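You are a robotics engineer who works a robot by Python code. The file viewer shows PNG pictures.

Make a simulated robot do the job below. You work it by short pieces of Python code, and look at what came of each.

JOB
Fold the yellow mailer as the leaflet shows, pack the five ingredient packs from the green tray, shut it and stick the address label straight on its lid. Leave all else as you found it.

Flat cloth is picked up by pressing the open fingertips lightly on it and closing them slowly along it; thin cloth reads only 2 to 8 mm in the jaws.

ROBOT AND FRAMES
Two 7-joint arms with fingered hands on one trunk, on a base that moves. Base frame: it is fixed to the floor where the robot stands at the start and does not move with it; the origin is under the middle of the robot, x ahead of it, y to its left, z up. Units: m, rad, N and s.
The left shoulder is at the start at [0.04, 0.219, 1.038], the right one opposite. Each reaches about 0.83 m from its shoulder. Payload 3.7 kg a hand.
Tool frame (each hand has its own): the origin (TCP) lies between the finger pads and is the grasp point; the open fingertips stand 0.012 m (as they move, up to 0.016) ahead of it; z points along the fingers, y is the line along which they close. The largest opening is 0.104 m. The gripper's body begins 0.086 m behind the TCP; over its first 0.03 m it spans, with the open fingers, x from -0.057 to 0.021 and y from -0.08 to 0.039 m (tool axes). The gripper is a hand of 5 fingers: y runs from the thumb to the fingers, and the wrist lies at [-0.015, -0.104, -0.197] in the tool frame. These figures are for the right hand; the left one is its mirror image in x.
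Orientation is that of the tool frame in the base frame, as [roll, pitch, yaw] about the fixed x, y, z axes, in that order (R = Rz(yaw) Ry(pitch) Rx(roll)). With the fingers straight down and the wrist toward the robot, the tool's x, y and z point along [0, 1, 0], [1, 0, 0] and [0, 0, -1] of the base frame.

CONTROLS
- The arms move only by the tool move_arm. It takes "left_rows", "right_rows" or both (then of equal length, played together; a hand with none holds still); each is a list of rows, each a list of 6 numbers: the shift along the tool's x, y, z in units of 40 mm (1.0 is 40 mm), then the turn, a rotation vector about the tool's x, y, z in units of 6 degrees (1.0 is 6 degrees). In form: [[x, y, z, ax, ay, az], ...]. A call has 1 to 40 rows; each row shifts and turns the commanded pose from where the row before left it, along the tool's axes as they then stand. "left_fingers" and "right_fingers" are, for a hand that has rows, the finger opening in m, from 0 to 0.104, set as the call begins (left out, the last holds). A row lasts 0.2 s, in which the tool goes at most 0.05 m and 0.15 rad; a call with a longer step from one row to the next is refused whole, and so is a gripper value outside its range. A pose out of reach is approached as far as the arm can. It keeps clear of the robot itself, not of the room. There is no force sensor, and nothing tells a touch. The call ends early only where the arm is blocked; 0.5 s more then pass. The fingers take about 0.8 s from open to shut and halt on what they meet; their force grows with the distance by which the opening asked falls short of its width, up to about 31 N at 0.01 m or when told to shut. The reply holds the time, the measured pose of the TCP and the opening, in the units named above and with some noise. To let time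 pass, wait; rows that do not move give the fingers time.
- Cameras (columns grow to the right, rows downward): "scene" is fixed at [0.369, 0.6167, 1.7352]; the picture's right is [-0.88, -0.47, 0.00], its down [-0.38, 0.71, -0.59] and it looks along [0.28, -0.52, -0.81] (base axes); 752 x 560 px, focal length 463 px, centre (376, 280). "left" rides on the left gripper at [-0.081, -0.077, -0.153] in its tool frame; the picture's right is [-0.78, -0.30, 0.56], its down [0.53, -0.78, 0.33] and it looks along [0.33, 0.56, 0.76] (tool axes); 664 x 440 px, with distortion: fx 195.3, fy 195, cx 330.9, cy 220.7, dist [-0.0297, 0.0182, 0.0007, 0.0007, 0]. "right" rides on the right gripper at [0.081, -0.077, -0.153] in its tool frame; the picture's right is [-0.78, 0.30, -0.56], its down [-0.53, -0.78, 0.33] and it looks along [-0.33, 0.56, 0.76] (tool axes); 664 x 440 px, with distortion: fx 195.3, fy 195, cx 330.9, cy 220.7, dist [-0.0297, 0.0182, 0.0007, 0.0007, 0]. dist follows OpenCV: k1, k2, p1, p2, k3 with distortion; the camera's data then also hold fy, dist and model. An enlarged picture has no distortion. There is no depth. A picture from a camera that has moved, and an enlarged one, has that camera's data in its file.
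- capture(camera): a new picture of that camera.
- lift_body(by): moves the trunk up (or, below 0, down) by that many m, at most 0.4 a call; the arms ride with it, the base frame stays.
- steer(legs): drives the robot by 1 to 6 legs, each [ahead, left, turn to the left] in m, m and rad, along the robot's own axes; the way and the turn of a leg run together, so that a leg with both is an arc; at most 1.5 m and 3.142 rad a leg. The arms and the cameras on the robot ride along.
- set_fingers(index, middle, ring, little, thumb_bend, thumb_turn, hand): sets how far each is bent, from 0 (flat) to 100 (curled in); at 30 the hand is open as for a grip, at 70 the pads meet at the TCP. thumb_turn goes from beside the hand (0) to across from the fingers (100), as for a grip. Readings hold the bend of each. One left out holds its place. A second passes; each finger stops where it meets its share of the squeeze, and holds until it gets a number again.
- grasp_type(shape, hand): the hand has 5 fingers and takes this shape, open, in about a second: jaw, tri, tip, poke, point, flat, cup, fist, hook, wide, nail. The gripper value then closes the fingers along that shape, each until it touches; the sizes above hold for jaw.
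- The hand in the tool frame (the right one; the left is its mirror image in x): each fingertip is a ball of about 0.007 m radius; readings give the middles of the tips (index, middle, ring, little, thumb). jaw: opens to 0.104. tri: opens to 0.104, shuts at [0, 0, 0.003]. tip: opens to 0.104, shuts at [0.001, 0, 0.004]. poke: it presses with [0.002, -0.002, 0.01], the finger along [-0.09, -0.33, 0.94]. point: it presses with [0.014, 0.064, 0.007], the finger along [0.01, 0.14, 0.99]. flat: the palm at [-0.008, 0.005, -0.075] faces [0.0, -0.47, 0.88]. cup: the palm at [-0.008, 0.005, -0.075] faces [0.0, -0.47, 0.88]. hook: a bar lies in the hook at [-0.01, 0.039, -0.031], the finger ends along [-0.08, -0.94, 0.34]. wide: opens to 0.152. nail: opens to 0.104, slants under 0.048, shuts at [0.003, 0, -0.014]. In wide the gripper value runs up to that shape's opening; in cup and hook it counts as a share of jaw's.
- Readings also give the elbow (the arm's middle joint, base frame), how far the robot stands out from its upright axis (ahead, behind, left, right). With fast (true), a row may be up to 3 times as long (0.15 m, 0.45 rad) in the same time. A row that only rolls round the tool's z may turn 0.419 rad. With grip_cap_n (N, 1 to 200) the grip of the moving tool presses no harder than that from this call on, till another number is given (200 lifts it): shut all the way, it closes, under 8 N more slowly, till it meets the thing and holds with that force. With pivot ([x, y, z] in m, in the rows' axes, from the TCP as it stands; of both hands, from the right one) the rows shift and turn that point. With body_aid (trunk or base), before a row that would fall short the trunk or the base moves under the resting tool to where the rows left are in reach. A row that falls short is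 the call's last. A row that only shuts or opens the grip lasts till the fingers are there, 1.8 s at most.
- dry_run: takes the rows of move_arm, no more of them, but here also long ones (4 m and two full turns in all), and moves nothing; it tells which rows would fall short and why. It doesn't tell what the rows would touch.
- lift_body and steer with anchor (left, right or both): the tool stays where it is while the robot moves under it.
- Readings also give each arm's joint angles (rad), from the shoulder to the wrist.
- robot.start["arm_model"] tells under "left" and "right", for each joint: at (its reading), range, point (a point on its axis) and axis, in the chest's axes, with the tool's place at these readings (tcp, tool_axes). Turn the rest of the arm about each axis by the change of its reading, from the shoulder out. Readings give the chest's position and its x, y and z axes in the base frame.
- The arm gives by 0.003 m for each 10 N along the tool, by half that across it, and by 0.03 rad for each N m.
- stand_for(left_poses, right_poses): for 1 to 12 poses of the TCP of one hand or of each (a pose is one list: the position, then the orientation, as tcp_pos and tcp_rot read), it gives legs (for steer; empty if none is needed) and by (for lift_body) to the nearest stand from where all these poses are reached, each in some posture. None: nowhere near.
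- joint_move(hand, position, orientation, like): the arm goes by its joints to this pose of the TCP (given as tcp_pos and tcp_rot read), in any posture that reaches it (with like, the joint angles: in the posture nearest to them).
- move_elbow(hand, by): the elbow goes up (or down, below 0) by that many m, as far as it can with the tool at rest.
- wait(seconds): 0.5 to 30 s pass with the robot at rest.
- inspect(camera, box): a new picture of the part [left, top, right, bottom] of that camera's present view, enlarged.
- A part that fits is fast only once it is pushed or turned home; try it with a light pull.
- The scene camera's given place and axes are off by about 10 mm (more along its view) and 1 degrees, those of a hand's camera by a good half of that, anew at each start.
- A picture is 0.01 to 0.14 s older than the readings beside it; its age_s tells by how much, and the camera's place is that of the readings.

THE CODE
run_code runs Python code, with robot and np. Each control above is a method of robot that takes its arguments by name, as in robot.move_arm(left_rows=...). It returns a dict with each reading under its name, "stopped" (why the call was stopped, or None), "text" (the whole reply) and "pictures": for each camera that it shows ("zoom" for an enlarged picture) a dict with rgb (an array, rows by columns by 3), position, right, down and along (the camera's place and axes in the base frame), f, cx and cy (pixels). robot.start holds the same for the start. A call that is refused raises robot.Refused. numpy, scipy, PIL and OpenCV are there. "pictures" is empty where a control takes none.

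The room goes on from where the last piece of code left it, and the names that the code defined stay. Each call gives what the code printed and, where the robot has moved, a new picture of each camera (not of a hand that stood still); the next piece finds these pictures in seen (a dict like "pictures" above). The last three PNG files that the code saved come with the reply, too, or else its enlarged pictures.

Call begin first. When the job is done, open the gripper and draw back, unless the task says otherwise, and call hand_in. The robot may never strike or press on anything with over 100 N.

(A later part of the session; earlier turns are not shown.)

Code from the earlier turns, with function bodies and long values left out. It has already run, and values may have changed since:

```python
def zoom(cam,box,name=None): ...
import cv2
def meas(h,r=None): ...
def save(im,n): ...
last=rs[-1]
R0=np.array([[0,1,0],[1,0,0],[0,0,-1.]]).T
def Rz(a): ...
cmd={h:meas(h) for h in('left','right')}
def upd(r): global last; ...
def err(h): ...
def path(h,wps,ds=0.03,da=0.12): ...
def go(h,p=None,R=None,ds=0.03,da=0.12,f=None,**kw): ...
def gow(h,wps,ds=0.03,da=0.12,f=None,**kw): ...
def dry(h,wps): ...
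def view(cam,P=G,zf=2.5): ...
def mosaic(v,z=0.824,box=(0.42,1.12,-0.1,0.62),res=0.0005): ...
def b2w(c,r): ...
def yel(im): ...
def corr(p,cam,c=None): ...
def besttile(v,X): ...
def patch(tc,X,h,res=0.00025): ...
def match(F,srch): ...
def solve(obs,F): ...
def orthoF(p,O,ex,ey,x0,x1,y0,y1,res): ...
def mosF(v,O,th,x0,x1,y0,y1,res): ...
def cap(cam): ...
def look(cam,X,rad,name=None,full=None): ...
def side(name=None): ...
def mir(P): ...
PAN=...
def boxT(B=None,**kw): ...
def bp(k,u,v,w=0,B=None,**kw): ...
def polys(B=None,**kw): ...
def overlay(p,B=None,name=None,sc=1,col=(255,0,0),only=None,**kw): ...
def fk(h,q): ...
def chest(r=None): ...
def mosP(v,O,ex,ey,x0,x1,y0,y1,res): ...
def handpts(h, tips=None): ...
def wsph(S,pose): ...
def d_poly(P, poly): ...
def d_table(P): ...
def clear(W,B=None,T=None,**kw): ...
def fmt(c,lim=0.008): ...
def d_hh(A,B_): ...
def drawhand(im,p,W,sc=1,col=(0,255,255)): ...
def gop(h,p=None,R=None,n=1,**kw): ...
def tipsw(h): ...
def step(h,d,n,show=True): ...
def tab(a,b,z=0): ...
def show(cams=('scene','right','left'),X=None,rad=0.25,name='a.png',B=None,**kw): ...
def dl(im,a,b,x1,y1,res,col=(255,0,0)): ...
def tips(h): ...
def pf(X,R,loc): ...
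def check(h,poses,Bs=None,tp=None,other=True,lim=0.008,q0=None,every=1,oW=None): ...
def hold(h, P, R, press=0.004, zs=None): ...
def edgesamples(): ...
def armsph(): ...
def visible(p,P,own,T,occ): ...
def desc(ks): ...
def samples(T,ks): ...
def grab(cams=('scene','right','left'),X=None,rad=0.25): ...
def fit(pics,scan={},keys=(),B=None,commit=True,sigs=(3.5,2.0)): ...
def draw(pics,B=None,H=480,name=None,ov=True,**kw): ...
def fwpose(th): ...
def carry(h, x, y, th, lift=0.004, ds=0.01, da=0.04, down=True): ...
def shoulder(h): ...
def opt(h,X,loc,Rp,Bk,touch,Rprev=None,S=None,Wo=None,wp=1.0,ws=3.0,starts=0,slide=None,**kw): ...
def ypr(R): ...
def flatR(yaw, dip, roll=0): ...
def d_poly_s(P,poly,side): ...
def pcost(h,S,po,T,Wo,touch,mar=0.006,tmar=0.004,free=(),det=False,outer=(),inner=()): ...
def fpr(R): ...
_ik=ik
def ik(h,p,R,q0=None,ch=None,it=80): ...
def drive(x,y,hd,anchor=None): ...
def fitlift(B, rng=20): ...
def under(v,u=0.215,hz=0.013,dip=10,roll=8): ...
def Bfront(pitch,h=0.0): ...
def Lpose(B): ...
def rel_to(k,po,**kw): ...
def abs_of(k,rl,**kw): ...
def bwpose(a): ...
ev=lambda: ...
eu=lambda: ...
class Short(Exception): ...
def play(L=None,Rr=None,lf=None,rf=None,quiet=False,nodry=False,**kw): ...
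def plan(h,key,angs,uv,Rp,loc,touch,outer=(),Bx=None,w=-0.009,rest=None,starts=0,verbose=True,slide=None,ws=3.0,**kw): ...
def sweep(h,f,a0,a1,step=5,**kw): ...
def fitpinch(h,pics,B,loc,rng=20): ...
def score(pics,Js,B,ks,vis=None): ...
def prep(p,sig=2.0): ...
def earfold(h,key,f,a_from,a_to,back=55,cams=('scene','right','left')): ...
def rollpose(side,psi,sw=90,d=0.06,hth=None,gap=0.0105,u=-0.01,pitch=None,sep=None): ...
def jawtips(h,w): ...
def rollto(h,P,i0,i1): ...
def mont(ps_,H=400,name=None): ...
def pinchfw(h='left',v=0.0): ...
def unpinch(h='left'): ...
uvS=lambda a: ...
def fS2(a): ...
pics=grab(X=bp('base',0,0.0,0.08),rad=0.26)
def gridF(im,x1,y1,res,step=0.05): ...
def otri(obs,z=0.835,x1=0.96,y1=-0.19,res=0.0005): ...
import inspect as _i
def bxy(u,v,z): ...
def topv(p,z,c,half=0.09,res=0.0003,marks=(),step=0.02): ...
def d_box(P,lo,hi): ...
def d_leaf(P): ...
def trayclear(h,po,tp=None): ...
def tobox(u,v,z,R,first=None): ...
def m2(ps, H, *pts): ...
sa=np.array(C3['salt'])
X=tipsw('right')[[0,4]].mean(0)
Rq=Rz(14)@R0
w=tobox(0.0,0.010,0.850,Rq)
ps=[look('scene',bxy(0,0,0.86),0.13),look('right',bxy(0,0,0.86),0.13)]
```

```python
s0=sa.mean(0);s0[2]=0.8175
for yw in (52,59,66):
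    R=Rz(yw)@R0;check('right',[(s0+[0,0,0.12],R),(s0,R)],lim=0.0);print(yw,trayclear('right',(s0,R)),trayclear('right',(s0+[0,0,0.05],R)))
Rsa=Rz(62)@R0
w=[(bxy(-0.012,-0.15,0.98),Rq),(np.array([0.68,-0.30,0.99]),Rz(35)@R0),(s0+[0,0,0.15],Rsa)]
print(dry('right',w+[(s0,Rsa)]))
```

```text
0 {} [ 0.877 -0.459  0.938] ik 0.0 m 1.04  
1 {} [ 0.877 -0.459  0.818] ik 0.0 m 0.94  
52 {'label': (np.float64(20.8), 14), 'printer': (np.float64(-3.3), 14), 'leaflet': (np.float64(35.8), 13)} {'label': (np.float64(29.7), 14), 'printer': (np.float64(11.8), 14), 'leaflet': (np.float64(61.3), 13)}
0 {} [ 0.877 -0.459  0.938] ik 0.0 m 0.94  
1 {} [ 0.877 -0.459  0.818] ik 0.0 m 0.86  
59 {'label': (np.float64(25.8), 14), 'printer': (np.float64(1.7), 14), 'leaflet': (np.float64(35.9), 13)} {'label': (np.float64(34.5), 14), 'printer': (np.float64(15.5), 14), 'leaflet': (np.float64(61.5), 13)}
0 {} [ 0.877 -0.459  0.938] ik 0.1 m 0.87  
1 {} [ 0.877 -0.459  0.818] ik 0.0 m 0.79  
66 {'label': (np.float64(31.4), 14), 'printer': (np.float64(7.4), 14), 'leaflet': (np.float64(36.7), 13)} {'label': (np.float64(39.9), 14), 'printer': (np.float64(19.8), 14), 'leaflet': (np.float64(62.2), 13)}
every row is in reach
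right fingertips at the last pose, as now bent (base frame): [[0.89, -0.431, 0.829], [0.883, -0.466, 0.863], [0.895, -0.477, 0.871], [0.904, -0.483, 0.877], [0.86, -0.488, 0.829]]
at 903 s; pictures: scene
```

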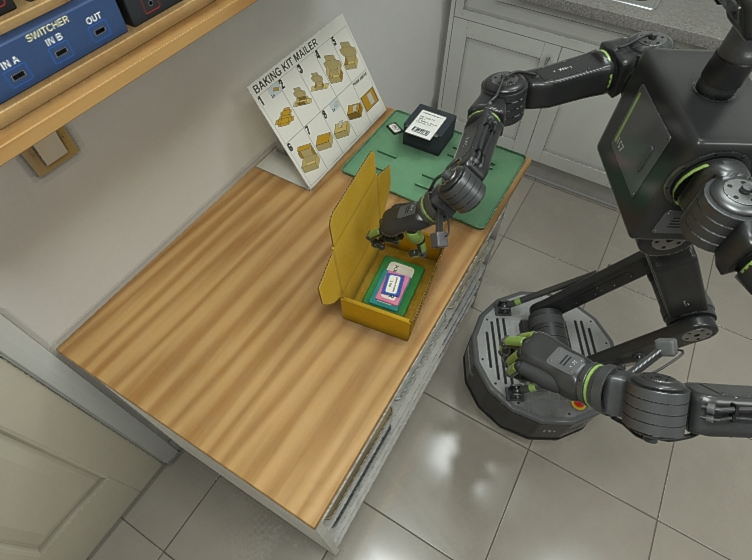

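```python
Rsa=Rz(68)@R0
Ps=s0+Rz(-31)@np.array([0.003,0,0])
w=[(bxy(-0.012,-0.15,0.98),Rq),(np.array([0.68,-0.30,0.99]),Rz(35)@R0),(Ps+[0,0,0.15],Rsa)]
gow('right',w,f=0.046,grip_cap_n=200)
gop('right',Ps+[0,0,0.06],Rsa)
s1=sa.mean(0)
ps=[look('scene',s1,0.06),look('right',s1,0.07)]
tw=tipsw('right');print(tw)
mk=[list(t)+[0.0075] for t in tw[[0,4]]]+[list(c) for c in sa]
save(np.hstack([cv2.resize(ps[1]['rgb'],(903,600))[:,100:750],topv(ps[0],0.829,s1,half=0.075,res=0.00025,marks=mk),topv(ps[1],0.829,s1,half=0.075,res=0.00025,marks=mk)]),'a.png')
```

```text
right [ 0.8772 -0.4571  0.9669] err mm [-2.5  3.5 -0.6] deg [-0.2  0.1 -0.1] w 0.046
right [ 0.8789 -0.46    0.879 ] err mm [-0.8  0.6  1.5] deg [ 0.  -0.1 -0. ] w 0.046
[[ 0.8889 -0.4321  0.8933]
 [ 0.885  -0.4664  0.9255]
 [ 0.8997 -0.4757  0.9357]
 [ 0.909  -0.4809  0.9413]
 [ 0.8665 -0.4881  0.8938]]
at 911 s; pictures: scene, right, a.png
```

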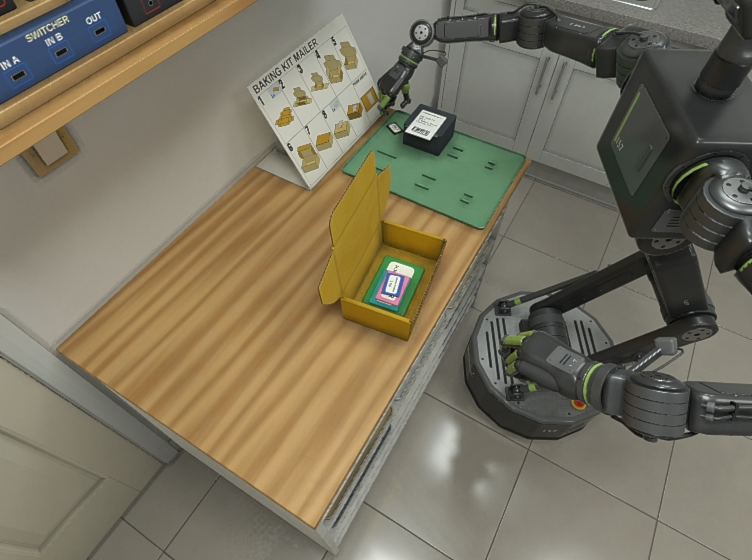

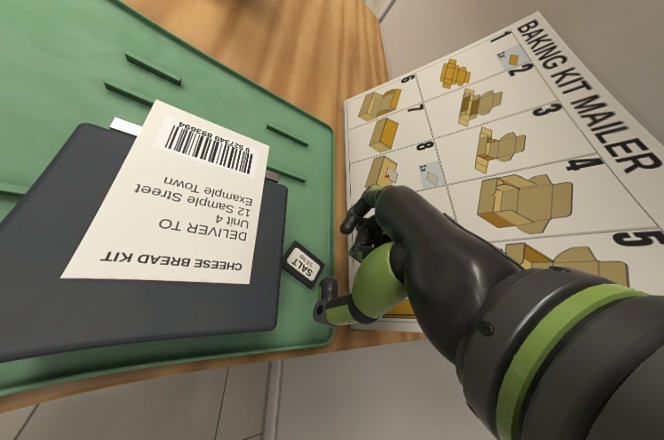

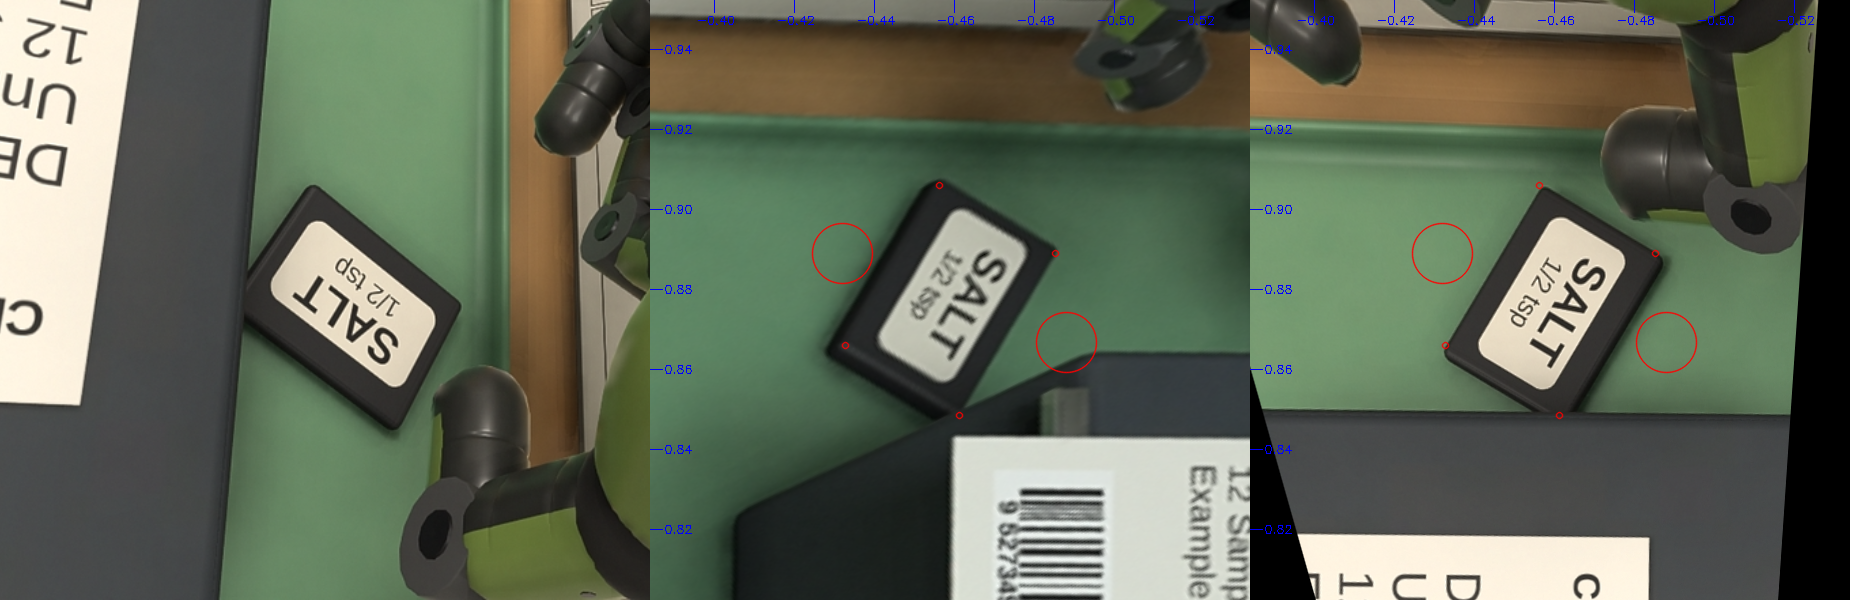

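```python
gop('right',Ps+[0,-0.0008,0.018],Rsa,ds=0.012)
p0=cmd['right'][0].copy();dz=p0[2]-(Ps[2]+0.018)
for z in (0.824,0.820,0.817):
    p0[2]=z+dz;go('right',p0,Rsa,ds=0.007);print(tipsw('right')[[0,4]])
ps=[look('scene',s1,0.06),look('right',s1,0.05)]
mont(ps,600)
```

```text
right [ 0.8804 -0.4623  0.8376] err mm [ 0.7 -0.9  2.1] deg [ 0.  -0.1 -0. ] w 0.046
right [ 0.8794 -0.4622  0.8253] err mm [-0.3 -0.8  1.3] deg [ 0.  -0.1 -0. ] w 0.046
[[ 0.8894 -0.4343  0.8396]
 [ 0.867  -0.4903  0.8401]]
right [ 0.8797 -0.4617  0.8226] err mm [-0.  -0.3  2.6] deg [ 0.  -0.1  0. ] w 0.046
[[ 0.8896 -0.4338  0.8369]
 [ 0.8673 -0.4898  0.8374]]
right [ 0.8807 -0.4619  0.8186] err mm [ 1.  -0.5  1.6] deg [ 0.1 -0.1 -0. ] w 0.046
[[ 0.8907 -0.434   0.8329]
 [ 0.8683 -0.49    0.8335]]
at 915 s; pictures: scene, right, v87.png
```

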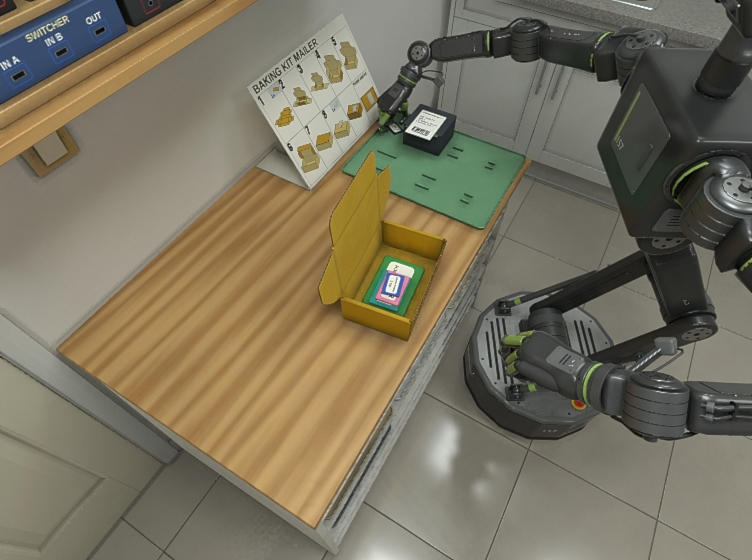

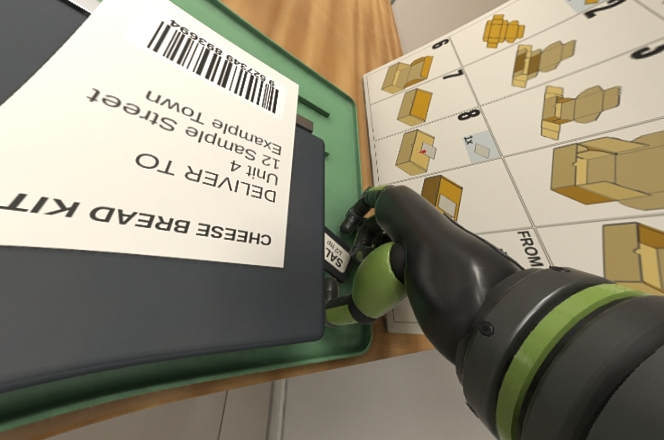

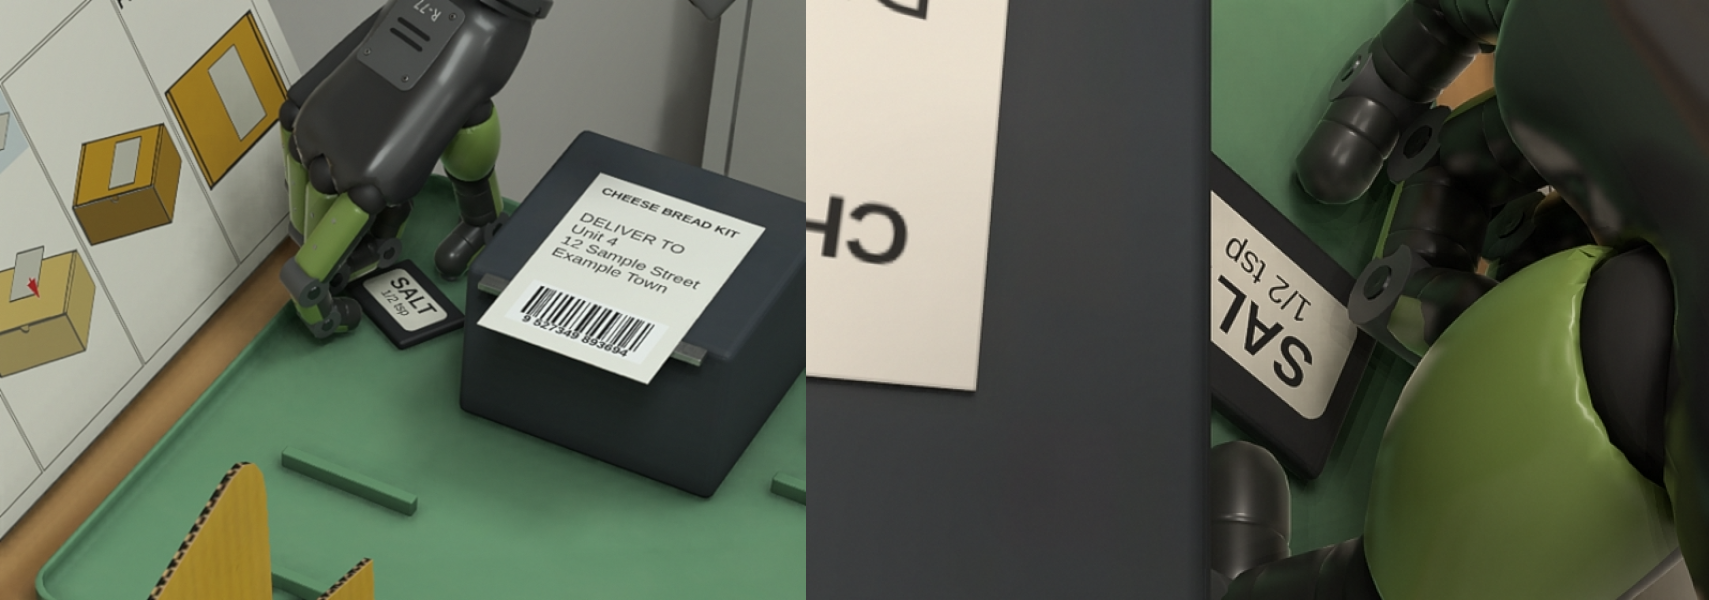

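```python
go('right',cmd['right'][0]+[0,0,-0.002],Rsa)
go('right',f=0.0,grip_cap_n=5)
print(tipsw('right')[[0,4]])
go('right',cmd['right'][0]+[0,0,0.024],Rsa,ds=0.008)
upd(robot.wait(seconds=2));print(last['right_grip_width'])
ps=[look('scene',s1+[0,0,0.02],0.06),look('right',s1+[0,0,0.02],0.05)]
mont(ps,600)
```

```text
right [ 0.8808 -0.4619  0.8178] err mm [ 1.1 -0.5  2.8] deg [-0.  -0.1 -0.2] w 0.0459
right [ 0.8803 -0.4599  0.8173] err mm [0.6 1.5 2.3] deg [-0.  -0.2 -0.2] w 0.0382
[[ 0.8873 -0.4368  0.8316]
 [ 0.8693 -0.4829  0.8317]]
right [ 0.8812 -0.46    0.8408] err mm [1.5 1.4 1.8] deg [-0.1 -0.1 -0.2] w 0.0309
0.0309
at 919 s; pictures: scene, right, v88.png
```

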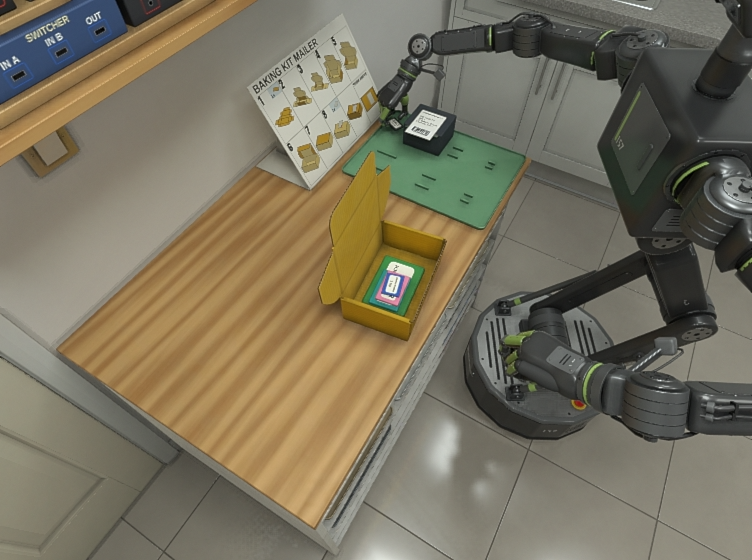

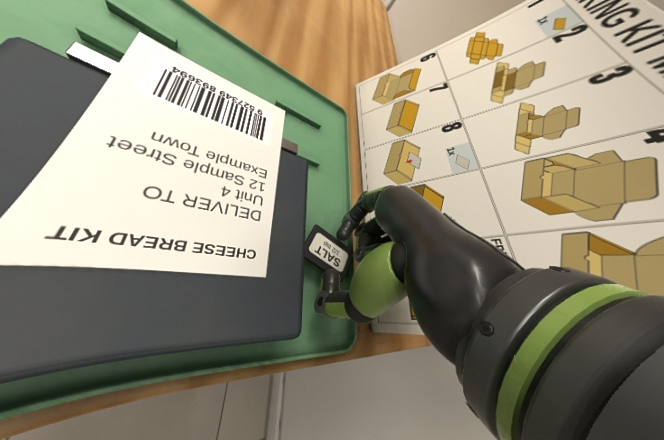

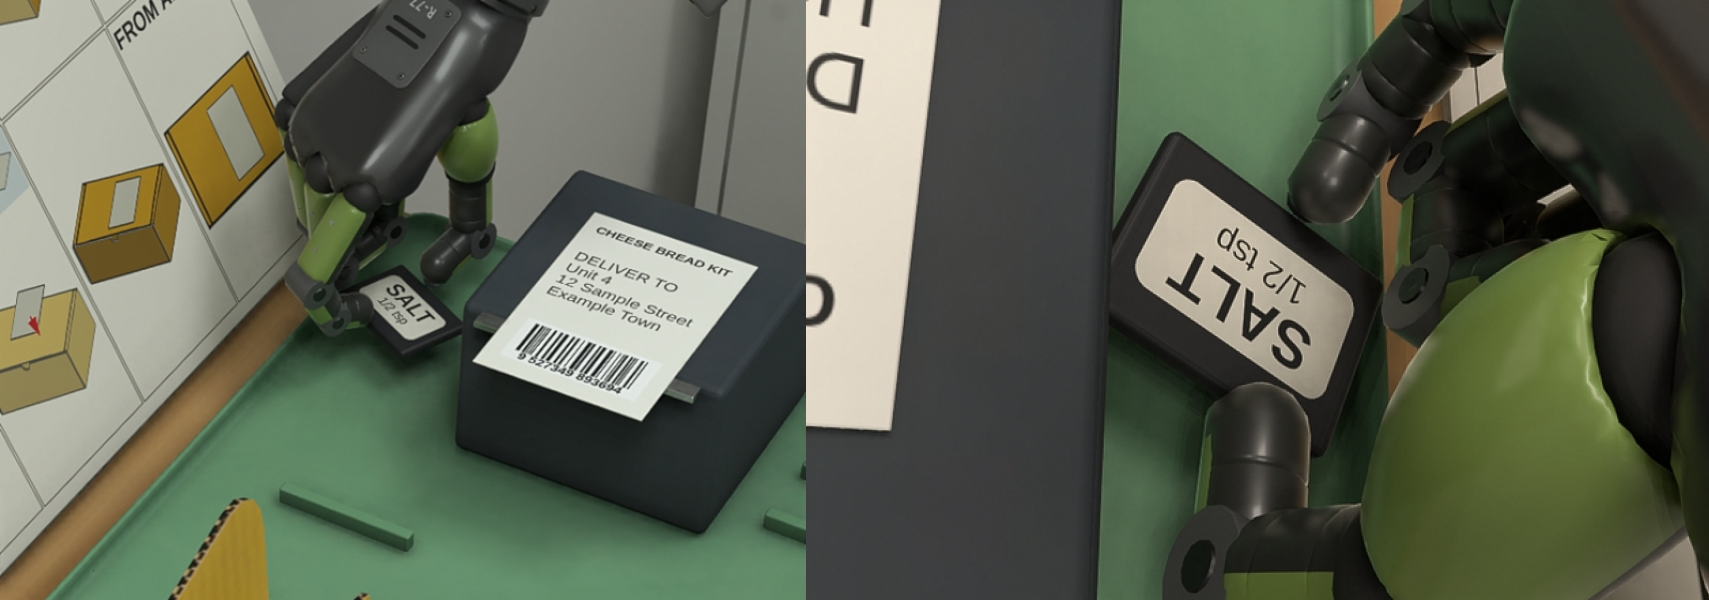

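```python
p0=cmd['right'][0].copy()
go('right',np.array([p0[0],p0[1],0.925]),Rsa,ds=0.012)
Rq=Rz(18)@R0
gow('right',[(np.array([0.87,-0.33,0.935]),Rz(58)@R0),(np.array([0.74,-0.29,0.94]),Rz(40)@R0)],ds=0.018)
w=tobox(0.002,-0.053,0.835,Rq)
print(last['right_grip_width'])
```

```text
right [ 0.8804 -0.4601  0.9258] err mm [0.7 1.3 0.8] deg [-0.1 -0.1 -0.2] w 0.0309
right [ 0.7428 -0.2892  0.9428] err mm [2.8 0.8 2.8] deg [-0.1 -0.1  0.1] w 0.0298
0 {} [ 0.74  -0.29   0.965] ik 0.0 m 0.59  
1 {} [ 0.63  -0.25   0.965] ik 0.0 m 0.25  
2 {} [ 0.617 -0.087  0.965] ik 0.0 m 0.43  
3 {} [0.616 0.011 0.965] ik 0.0 m 0.40  
4 {} [0.616 0.011 0.86 ] ik 0.0 m 0.37 bw:18.8(10) lid:19.3(10) tr:16.4(13) ir:15.5(13) 
5 {} [0.616 0.011 0.835] ik 0.0 m 0.36 base:17.3(4) fw:16.3(14) bw:17.6(10) tr:13.9(20) ir:13.0(3) table:19.6(4) 
0.0298
at 925 s; pictures: scene, right
```

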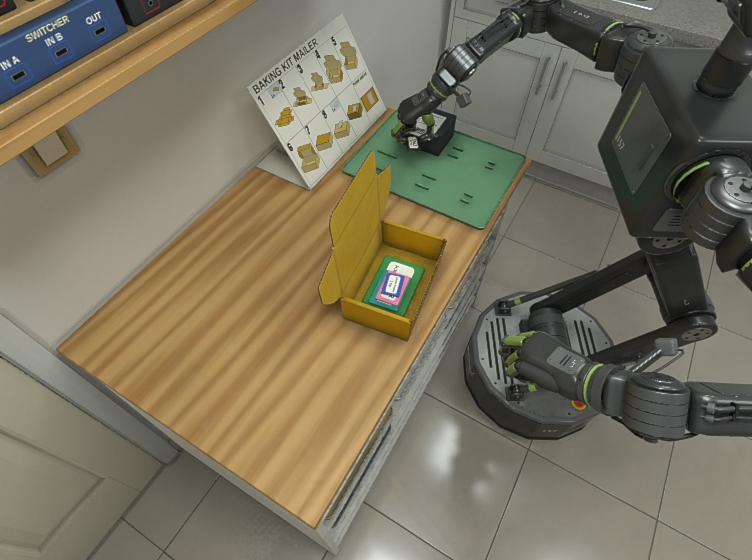

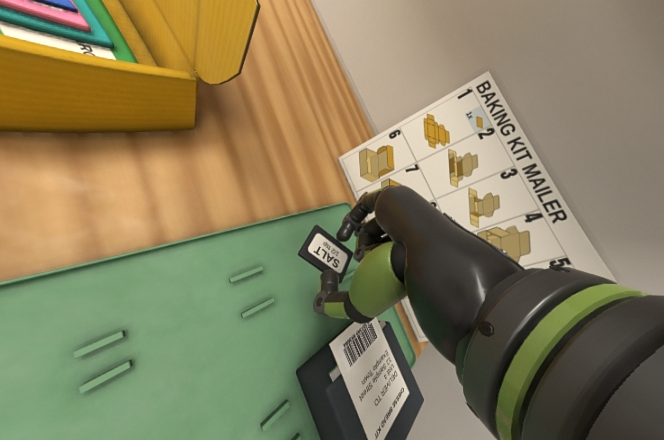

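```python
gow('right',w,ds=0.018)
if last['right_grip_width']>0.025:
    gop('right',bxy(0.002,-0.055,0.848),Rq)
    go('right',cmd['right'][0]+[0,0,-0.013],Rq,ds=0.006)
    go('right',f=0.043)
    go('right',bxy(0.0,-0.053,0.965),Rq,ds=0.012)
ps=[look('scene',bxy(0,0,0.86),0.13),look('right',bxy(0,0,0.86),0.13)]
mont(ps,600)
```

```text
right [0.6164 0.0105 0.8612] err mm [ 0.8 -0.   1.2] deg [ 0.  -0.4  0.1] w 0.0307
right [0.6168 0.0104 0.8488] err mm [1.  1.9 0.8] deg [ 0.3 -0.1  0.1] w 0.0307
right [0.6175 0.0092 0.8407] err mm [1.7 0.7 5.7] deg [ 0.3 -0.1 -0.1] w 0.0321
right [0.6171 0.0096 0.8359] err mm [1.3 1.1 0.9] deg [0.1 0.2 0.1] w 0.0421
right [0.6155 0.0123 0.967 ] err mm [1.9 2.  2. ] deg [0.1 0.2 0.1] w 0.0421
at 939 s; pictures: scene, right, v89.png
```

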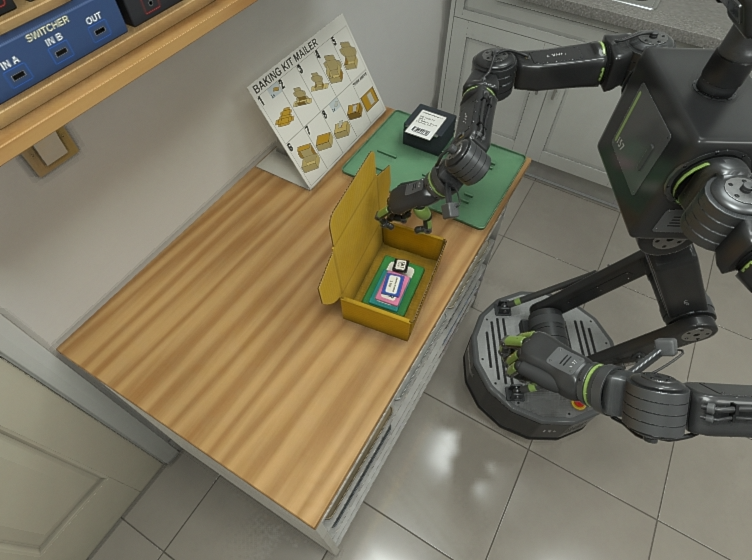

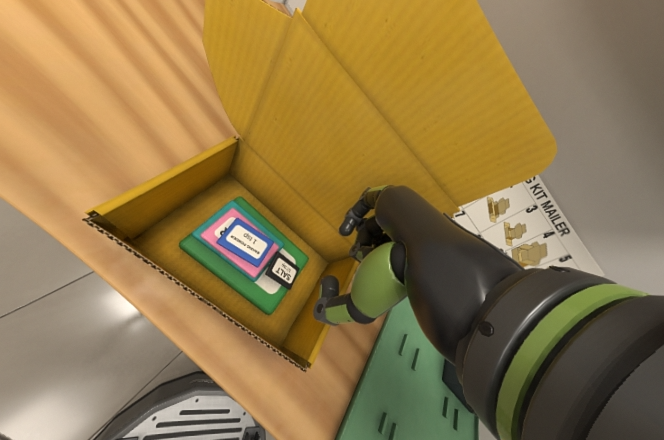

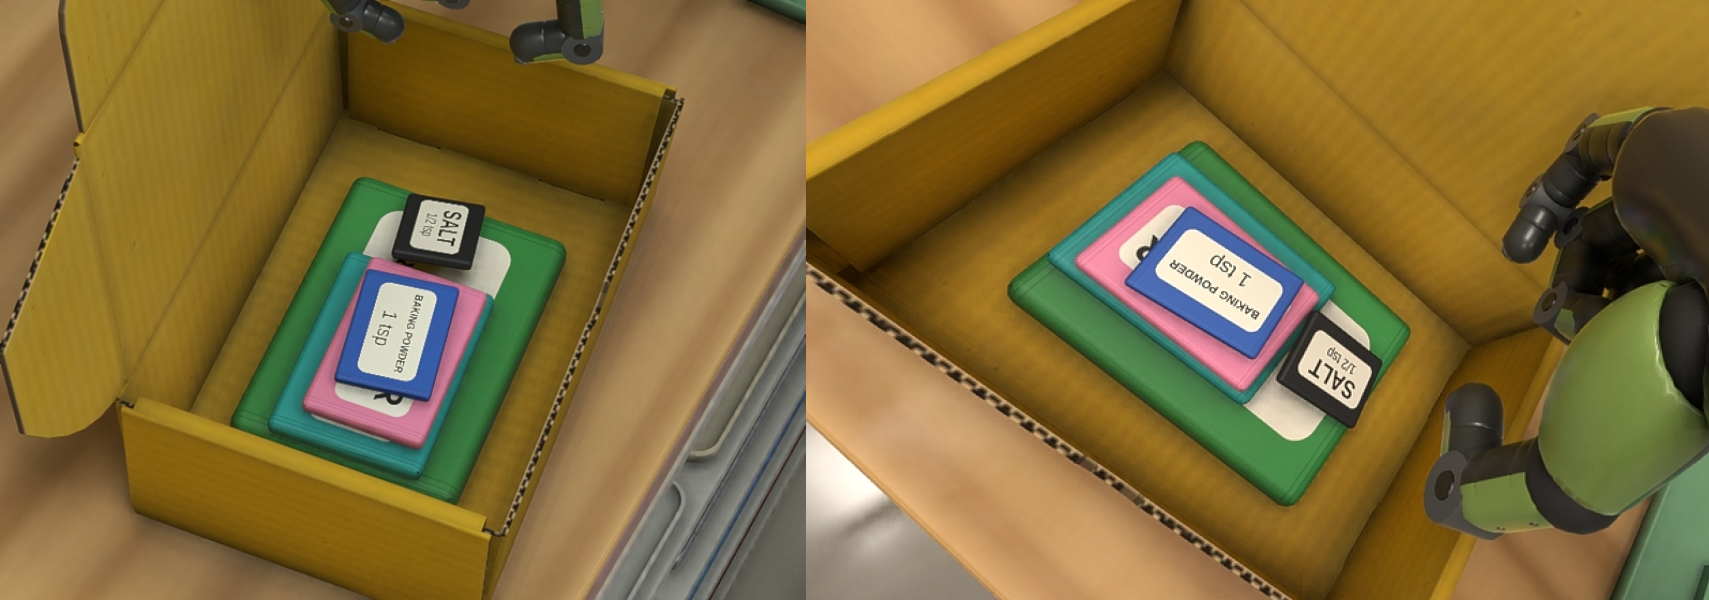

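```python
go('right',np.array([0.60,-0.22,1.02]),Rz(10)@R0,grip_cap_n=200,f=0.06)
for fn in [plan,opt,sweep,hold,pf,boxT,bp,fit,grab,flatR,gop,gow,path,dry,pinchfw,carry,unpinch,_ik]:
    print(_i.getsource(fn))
for k in PAN: print(k,PAN[k][:3],np.array(PAN[k][3]).round(4).tolist() if k in('dl','tuck','lid','fw','il','tl','sl') else '')
p=cap('scene');z1=zoom('scene',[285,110,360,175]);save(z1['rgb'],'a.png')
```

```text
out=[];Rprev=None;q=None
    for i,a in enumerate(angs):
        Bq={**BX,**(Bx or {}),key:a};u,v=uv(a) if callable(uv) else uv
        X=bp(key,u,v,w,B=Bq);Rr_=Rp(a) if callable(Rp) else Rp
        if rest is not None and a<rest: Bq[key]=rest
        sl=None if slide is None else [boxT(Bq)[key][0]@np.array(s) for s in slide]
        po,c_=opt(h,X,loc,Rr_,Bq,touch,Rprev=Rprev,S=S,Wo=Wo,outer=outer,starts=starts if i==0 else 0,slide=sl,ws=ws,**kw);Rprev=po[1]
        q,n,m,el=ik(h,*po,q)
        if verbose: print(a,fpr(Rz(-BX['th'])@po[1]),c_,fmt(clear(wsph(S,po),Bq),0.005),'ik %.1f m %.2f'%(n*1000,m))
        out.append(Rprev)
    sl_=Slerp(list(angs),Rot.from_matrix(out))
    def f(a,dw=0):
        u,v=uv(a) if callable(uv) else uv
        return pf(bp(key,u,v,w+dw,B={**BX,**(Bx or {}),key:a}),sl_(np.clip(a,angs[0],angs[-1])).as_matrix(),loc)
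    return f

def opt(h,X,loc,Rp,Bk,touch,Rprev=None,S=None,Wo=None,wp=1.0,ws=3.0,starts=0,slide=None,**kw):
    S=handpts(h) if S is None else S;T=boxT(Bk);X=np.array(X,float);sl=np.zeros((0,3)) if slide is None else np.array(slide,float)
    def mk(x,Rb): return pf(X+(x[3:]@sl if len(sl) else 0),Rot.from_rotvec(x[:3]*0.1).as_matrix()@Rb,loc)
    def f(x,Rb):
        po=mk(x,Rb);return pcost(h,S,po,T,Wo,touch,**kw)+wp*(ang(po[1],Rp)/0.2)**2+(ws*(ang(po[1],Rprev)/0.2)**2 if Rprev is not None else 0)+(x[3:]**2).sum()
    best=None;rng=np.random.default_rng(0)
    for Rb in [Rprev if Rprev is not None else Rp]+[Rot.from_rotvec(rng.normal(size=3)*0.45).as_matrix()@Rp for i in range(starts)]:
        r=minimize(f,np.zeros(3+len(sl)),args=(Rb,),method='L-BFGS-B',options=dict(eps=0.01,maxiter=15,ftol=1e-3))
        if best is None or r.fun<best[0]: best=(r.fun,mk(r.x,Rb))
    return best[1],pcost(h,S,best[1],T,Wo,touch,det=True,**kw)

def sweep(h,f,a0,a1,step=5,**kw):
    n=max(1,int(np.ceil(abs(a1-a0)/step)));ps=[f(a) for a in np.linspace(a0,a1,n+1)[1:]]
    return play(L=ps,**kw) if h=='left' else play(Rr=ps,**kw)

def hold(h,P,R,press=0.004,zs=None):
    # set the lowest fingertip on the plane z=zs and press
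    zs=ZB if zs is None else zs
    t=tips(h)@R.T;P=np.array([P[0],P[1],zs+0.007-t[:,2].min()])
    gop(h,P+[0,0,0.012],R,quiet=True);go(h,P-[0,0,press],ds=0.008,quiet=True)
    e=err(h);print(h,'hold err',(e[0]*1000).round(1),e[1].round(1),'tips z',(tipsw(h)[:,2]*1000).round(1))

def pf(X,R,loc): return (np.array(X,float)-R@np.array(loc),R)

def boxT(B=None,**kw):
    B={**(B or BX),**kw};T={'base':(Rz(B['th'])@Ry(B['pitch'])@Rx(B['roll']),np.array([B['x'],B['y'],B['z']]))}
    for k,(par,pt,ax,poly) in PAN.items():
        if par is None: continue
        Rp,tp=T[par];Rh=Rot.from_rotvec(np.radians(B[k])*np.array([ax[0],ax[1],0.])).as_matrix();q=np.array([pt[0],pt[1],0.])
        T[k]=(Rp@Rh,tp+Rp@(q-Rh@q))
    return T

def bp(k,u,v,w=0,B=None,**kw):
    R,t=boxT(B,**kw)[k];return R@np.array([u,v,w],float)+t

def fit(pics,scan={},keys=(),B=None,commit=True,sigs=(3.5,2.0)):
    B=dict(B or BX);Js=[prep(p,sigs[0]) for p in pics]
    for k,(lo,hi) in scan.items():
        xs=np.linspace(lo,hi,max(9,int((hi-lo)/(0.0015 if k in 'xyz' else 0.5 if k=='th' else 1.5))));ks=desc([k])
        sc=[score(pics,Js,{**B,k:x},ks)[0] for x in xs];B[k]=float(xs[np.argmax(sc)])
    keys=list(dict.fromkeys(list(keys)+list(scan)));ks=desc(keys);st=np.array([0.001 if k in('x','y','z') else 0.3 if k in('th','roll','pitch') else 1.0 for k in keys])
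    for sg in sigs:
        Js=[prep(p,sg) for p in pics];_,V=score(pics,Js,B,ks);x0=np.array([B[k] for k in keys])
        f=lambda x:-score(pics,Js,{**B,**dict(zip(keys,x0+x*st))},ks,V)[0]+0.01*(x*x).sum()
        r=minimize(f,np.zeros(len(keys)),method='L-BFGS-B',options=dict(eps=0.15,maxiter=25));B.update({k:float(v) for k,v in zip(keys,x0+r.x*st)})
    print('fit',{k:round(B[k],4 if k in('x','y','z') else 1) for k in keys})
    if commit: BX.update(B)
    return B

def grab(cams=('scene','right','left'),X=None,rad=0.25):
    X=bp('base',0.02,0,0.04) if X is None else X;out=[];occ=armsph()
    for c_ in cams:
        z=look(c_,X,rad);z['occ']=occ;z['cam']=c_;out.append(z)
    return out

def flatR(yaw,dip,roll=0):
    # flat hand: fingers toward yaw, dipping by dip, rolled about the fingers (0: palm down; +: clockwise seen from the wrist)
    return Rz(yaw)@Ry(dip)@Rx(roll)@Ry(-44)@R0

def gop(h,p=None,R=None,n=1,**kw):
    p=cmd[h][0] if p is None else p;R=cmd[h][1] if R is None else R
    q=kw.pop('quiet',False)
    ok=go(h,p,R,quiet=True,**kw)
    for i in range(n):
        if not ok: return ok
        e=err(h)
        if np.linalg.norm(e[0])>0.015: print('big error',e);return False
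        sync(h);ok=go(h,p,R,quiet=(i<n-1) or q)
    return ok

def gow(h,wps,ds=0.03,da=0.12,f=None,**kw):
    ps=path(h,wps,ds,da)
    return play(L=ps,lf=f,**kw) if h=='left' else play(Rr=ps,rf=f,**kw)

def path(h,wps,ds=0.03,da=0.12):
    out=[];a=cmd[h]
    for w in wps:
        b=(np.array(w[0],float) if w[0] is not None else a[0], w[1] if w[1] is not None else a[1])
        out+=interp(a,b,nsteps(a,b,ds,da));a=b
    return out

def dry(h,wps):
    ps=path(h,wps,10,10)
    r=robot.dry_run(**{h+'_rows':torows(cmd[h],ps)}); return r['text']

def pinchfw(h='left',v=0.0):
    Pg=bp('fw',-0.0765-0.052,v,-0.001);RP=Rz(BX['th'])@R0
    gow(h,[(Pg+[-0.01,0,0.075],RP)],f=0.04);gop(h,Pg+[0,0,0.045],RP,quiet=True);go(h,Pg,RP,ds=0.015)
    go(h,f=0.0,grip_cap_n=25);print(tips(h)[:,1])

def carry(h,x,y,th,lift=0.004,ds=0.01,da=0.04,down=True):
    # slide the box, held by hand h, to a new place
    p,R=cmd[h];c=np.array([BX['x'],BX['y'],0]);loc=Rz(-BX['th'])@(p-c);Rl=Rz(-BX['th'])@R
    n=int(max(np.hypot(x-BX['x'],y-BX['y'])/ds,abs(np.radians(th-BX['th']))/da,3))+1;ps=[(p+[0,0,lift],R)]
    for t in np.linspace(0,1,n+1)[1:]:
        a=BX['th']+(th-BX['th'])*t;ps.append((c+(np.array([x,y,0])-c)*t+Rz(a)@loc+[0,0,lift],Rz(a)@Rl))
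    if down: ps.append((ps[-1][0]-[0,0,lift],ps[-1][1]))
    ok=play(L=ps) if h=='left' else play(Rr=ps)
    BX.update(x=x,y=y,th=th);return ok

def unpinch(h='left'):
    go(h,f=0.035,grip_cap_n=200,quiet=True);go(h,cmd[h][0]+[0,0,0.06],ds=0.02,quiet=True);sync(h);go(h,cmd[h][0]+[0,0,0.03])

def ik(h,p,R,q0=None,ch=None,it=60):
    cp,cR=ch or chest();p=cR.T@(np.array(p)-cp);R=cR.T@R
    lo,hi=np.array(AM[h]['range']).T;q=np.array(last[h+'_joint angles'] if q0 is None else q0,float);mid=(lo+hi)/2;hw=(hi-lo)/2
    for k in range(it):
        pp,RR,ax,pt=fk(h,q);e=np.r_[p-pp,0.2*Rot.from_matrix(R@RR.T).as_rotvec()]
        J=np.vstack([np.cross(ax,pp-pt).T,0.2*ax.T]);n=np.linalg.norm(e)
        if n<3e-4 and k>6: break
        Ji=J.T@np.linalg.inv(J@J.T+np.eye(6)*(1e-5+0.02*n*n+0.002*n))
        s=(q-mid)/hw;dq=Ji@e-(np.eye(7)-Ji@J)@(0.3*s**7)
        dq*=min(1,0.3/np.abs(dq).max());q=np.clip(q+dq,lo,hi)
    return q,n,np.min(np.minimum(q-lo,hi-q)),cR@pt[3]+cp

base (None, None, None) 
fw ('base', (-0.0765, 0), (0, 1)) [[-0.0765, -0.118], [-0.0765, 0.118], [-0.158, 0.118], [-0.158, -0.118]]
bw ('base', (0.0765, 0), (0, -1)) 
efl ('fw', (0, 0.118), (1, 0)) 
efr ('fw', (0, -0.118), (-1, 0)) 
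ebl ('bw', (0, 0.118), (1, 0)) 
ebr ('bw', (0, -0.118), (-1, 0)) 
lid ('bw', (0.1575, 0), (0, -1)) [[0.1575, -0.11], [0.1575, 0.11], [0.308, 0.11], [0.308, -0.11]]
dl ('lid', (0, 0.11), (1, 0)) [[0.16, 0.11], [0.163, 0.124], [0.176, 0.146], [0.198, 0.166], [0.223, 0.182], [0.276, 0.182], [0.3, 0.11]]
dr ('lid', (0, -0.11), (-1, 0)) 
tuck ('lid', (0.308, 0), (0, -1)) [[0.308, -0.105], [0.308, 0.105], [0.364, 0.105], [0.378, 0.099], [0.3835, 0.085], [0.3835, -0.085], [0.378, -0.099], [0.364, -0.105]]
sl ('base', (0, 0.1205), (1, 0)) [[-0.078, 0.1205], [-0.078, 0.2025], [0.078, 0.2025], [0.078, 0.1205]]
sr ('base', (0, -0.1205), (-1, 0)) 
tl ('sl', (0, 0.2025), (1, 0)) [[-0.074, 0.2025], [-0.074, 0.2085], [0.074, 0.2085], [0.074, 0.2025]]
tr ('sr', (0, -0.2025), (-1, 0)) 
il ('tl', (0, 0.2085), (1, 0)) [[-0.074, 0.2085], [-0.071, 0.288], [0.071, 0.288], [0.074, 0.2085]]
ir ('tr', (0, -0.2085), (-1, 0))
at 941 s; pictures: scene, right, a.png
```

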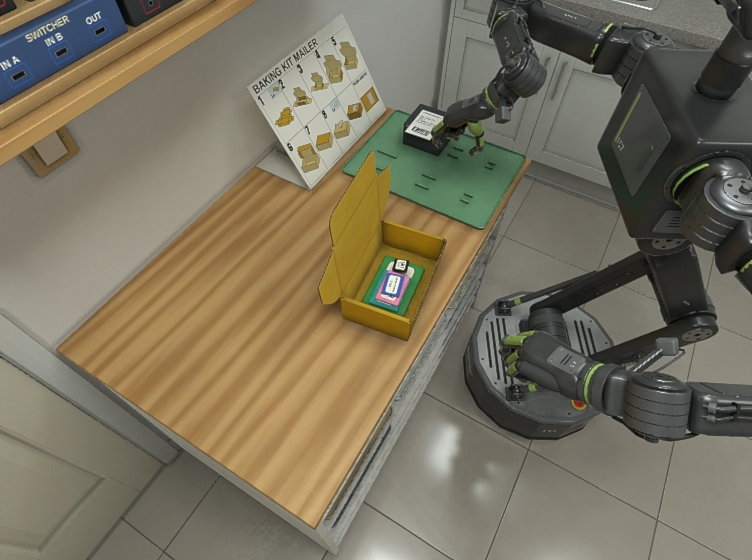

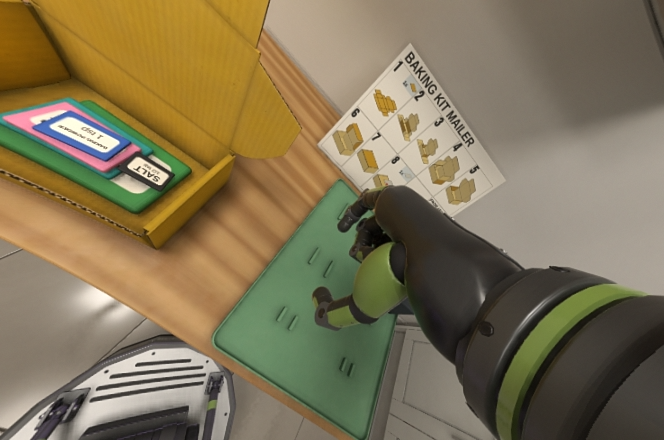

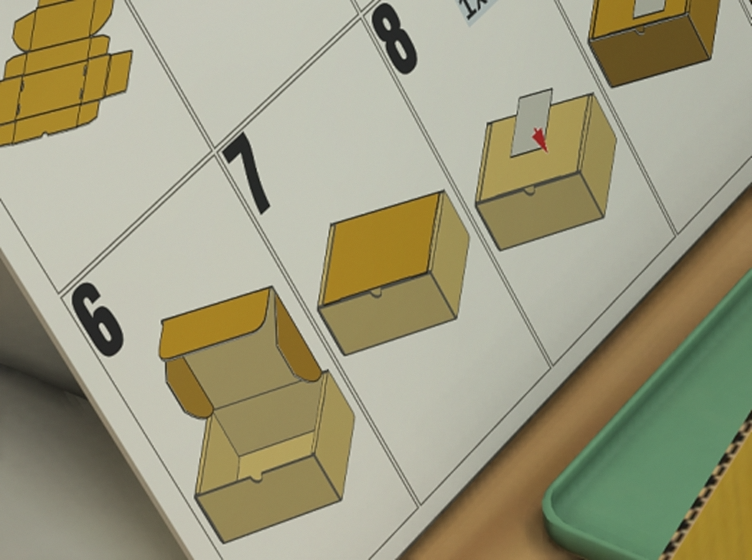

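```python
go('right',np.array([0.52,-0.30,1.03]),Rz(25)@R0)
print(cmd['left'][0])
drive(0.172,-0.308,6.8)
drive(0.175,0.012,6.8)
upd(robot.grasp_type(shape='point',hand='right'));upd(robot.grasp_type(shape='point',hand='left'))
print(meas('left')[0],meas('right')[0]);print(tips('right'))
pics=grab(X=bp('base',0.04,0,0.12),rad=0.24)
fit(pics,keys=['x','y','th','fw','bw','lid','dl','dr','tuck','sl','sr'])
draw(pics,H=430)
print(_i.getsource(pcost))
```

```text
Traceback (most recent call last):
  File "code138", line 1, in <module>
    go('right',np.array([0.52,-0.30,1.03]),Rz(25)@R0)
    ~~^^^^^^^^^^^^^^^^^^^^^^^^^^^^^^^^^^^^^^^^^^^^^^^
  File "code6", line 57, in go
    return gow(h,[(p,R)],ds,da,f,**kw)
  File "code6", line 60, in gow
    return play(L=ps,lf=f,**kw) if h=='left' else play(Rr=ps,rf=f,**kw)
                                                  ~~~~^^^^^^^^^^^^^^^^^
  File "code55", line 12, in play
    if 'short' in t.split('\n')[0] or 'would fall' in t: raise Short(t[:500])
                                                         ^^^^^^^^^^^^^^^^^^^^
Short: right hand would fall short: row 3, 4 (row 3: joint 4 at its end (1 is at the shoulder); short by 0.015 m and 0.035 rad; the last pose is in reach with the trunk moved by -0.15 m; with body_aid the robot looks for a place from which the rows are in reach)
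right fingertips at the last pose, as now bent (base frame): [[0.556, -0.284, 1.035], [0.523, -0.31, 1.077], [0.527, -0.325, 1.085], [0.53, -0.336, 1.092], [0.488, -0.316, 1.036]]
at 941 s; pictures: scene
```

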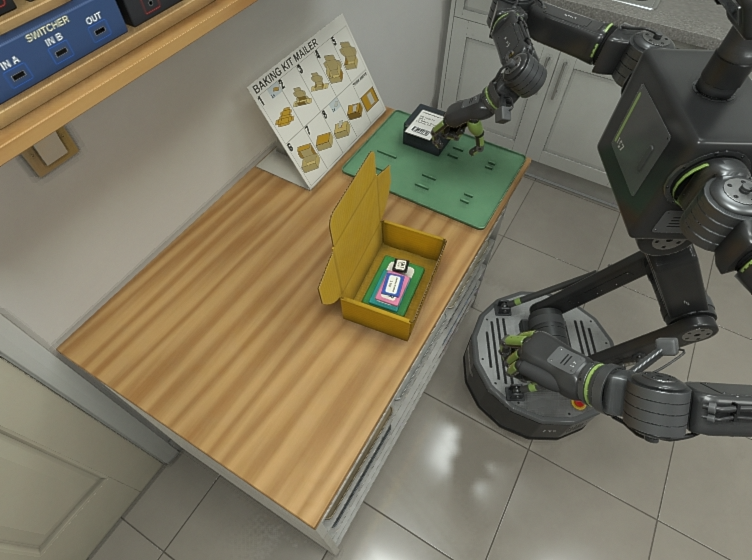

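```python
go('right',np.array([0.65,-0.36,1.03]),Rz(25)@R0)
print(cmd['left'][0])
drive(0.172,-0.308,6.8)
drive(0.175,0.012,6.8)
upd(robot.grasp_type(shape='point',hand='right'));upd(robot.grasp_type(shape='point',hand='left'))
print(meas('left')[0],meas('right')[0]);print(tips('right'))
pics=grab(X=bp('base',0.04,0,0.12),rad=0.24)
fit(pics,keys=['x','y','th','fw','bw','lid','dl','dr','tuck','sl','sr'])
draw(pics,H=430)
```

```text
right [ 0.6517 -0.3592  1.0287] err mm [ 1.7  0.8 -1.3] deg [ 0.2  0.  -0.2] w 0.06
[0.2949 0.228  1.0287]
robot [0.1747, -0.3086, 0.118]
robot [0.1767, 0.0118, 0.119]
[0.4687 0.4731 1.0305] [ 0.6063 -0.2013  1.0294]
[[ 0.0133  0.0624  0.    ]
 [-0.0109 -0.0068 -0.0584]
 [-0.0248 -0.0103 -0.0633]
 [-0.0365 -0.0096 -0.0674]
 [ 0.017   0.0298 -0.0271]]
fit {'x': 0.6077, 'y': 0.063, 'th': 6.9, 'fw': 87.3, 'bw': 87.1, 'lid': -0.8, 'dl': 1.1, 'dr': 2.0, 'tuck': 2.2, 'sl': 88.7, 'sr': 91.1}
at 951 s; pictures: scene, right, left, v90.png
```

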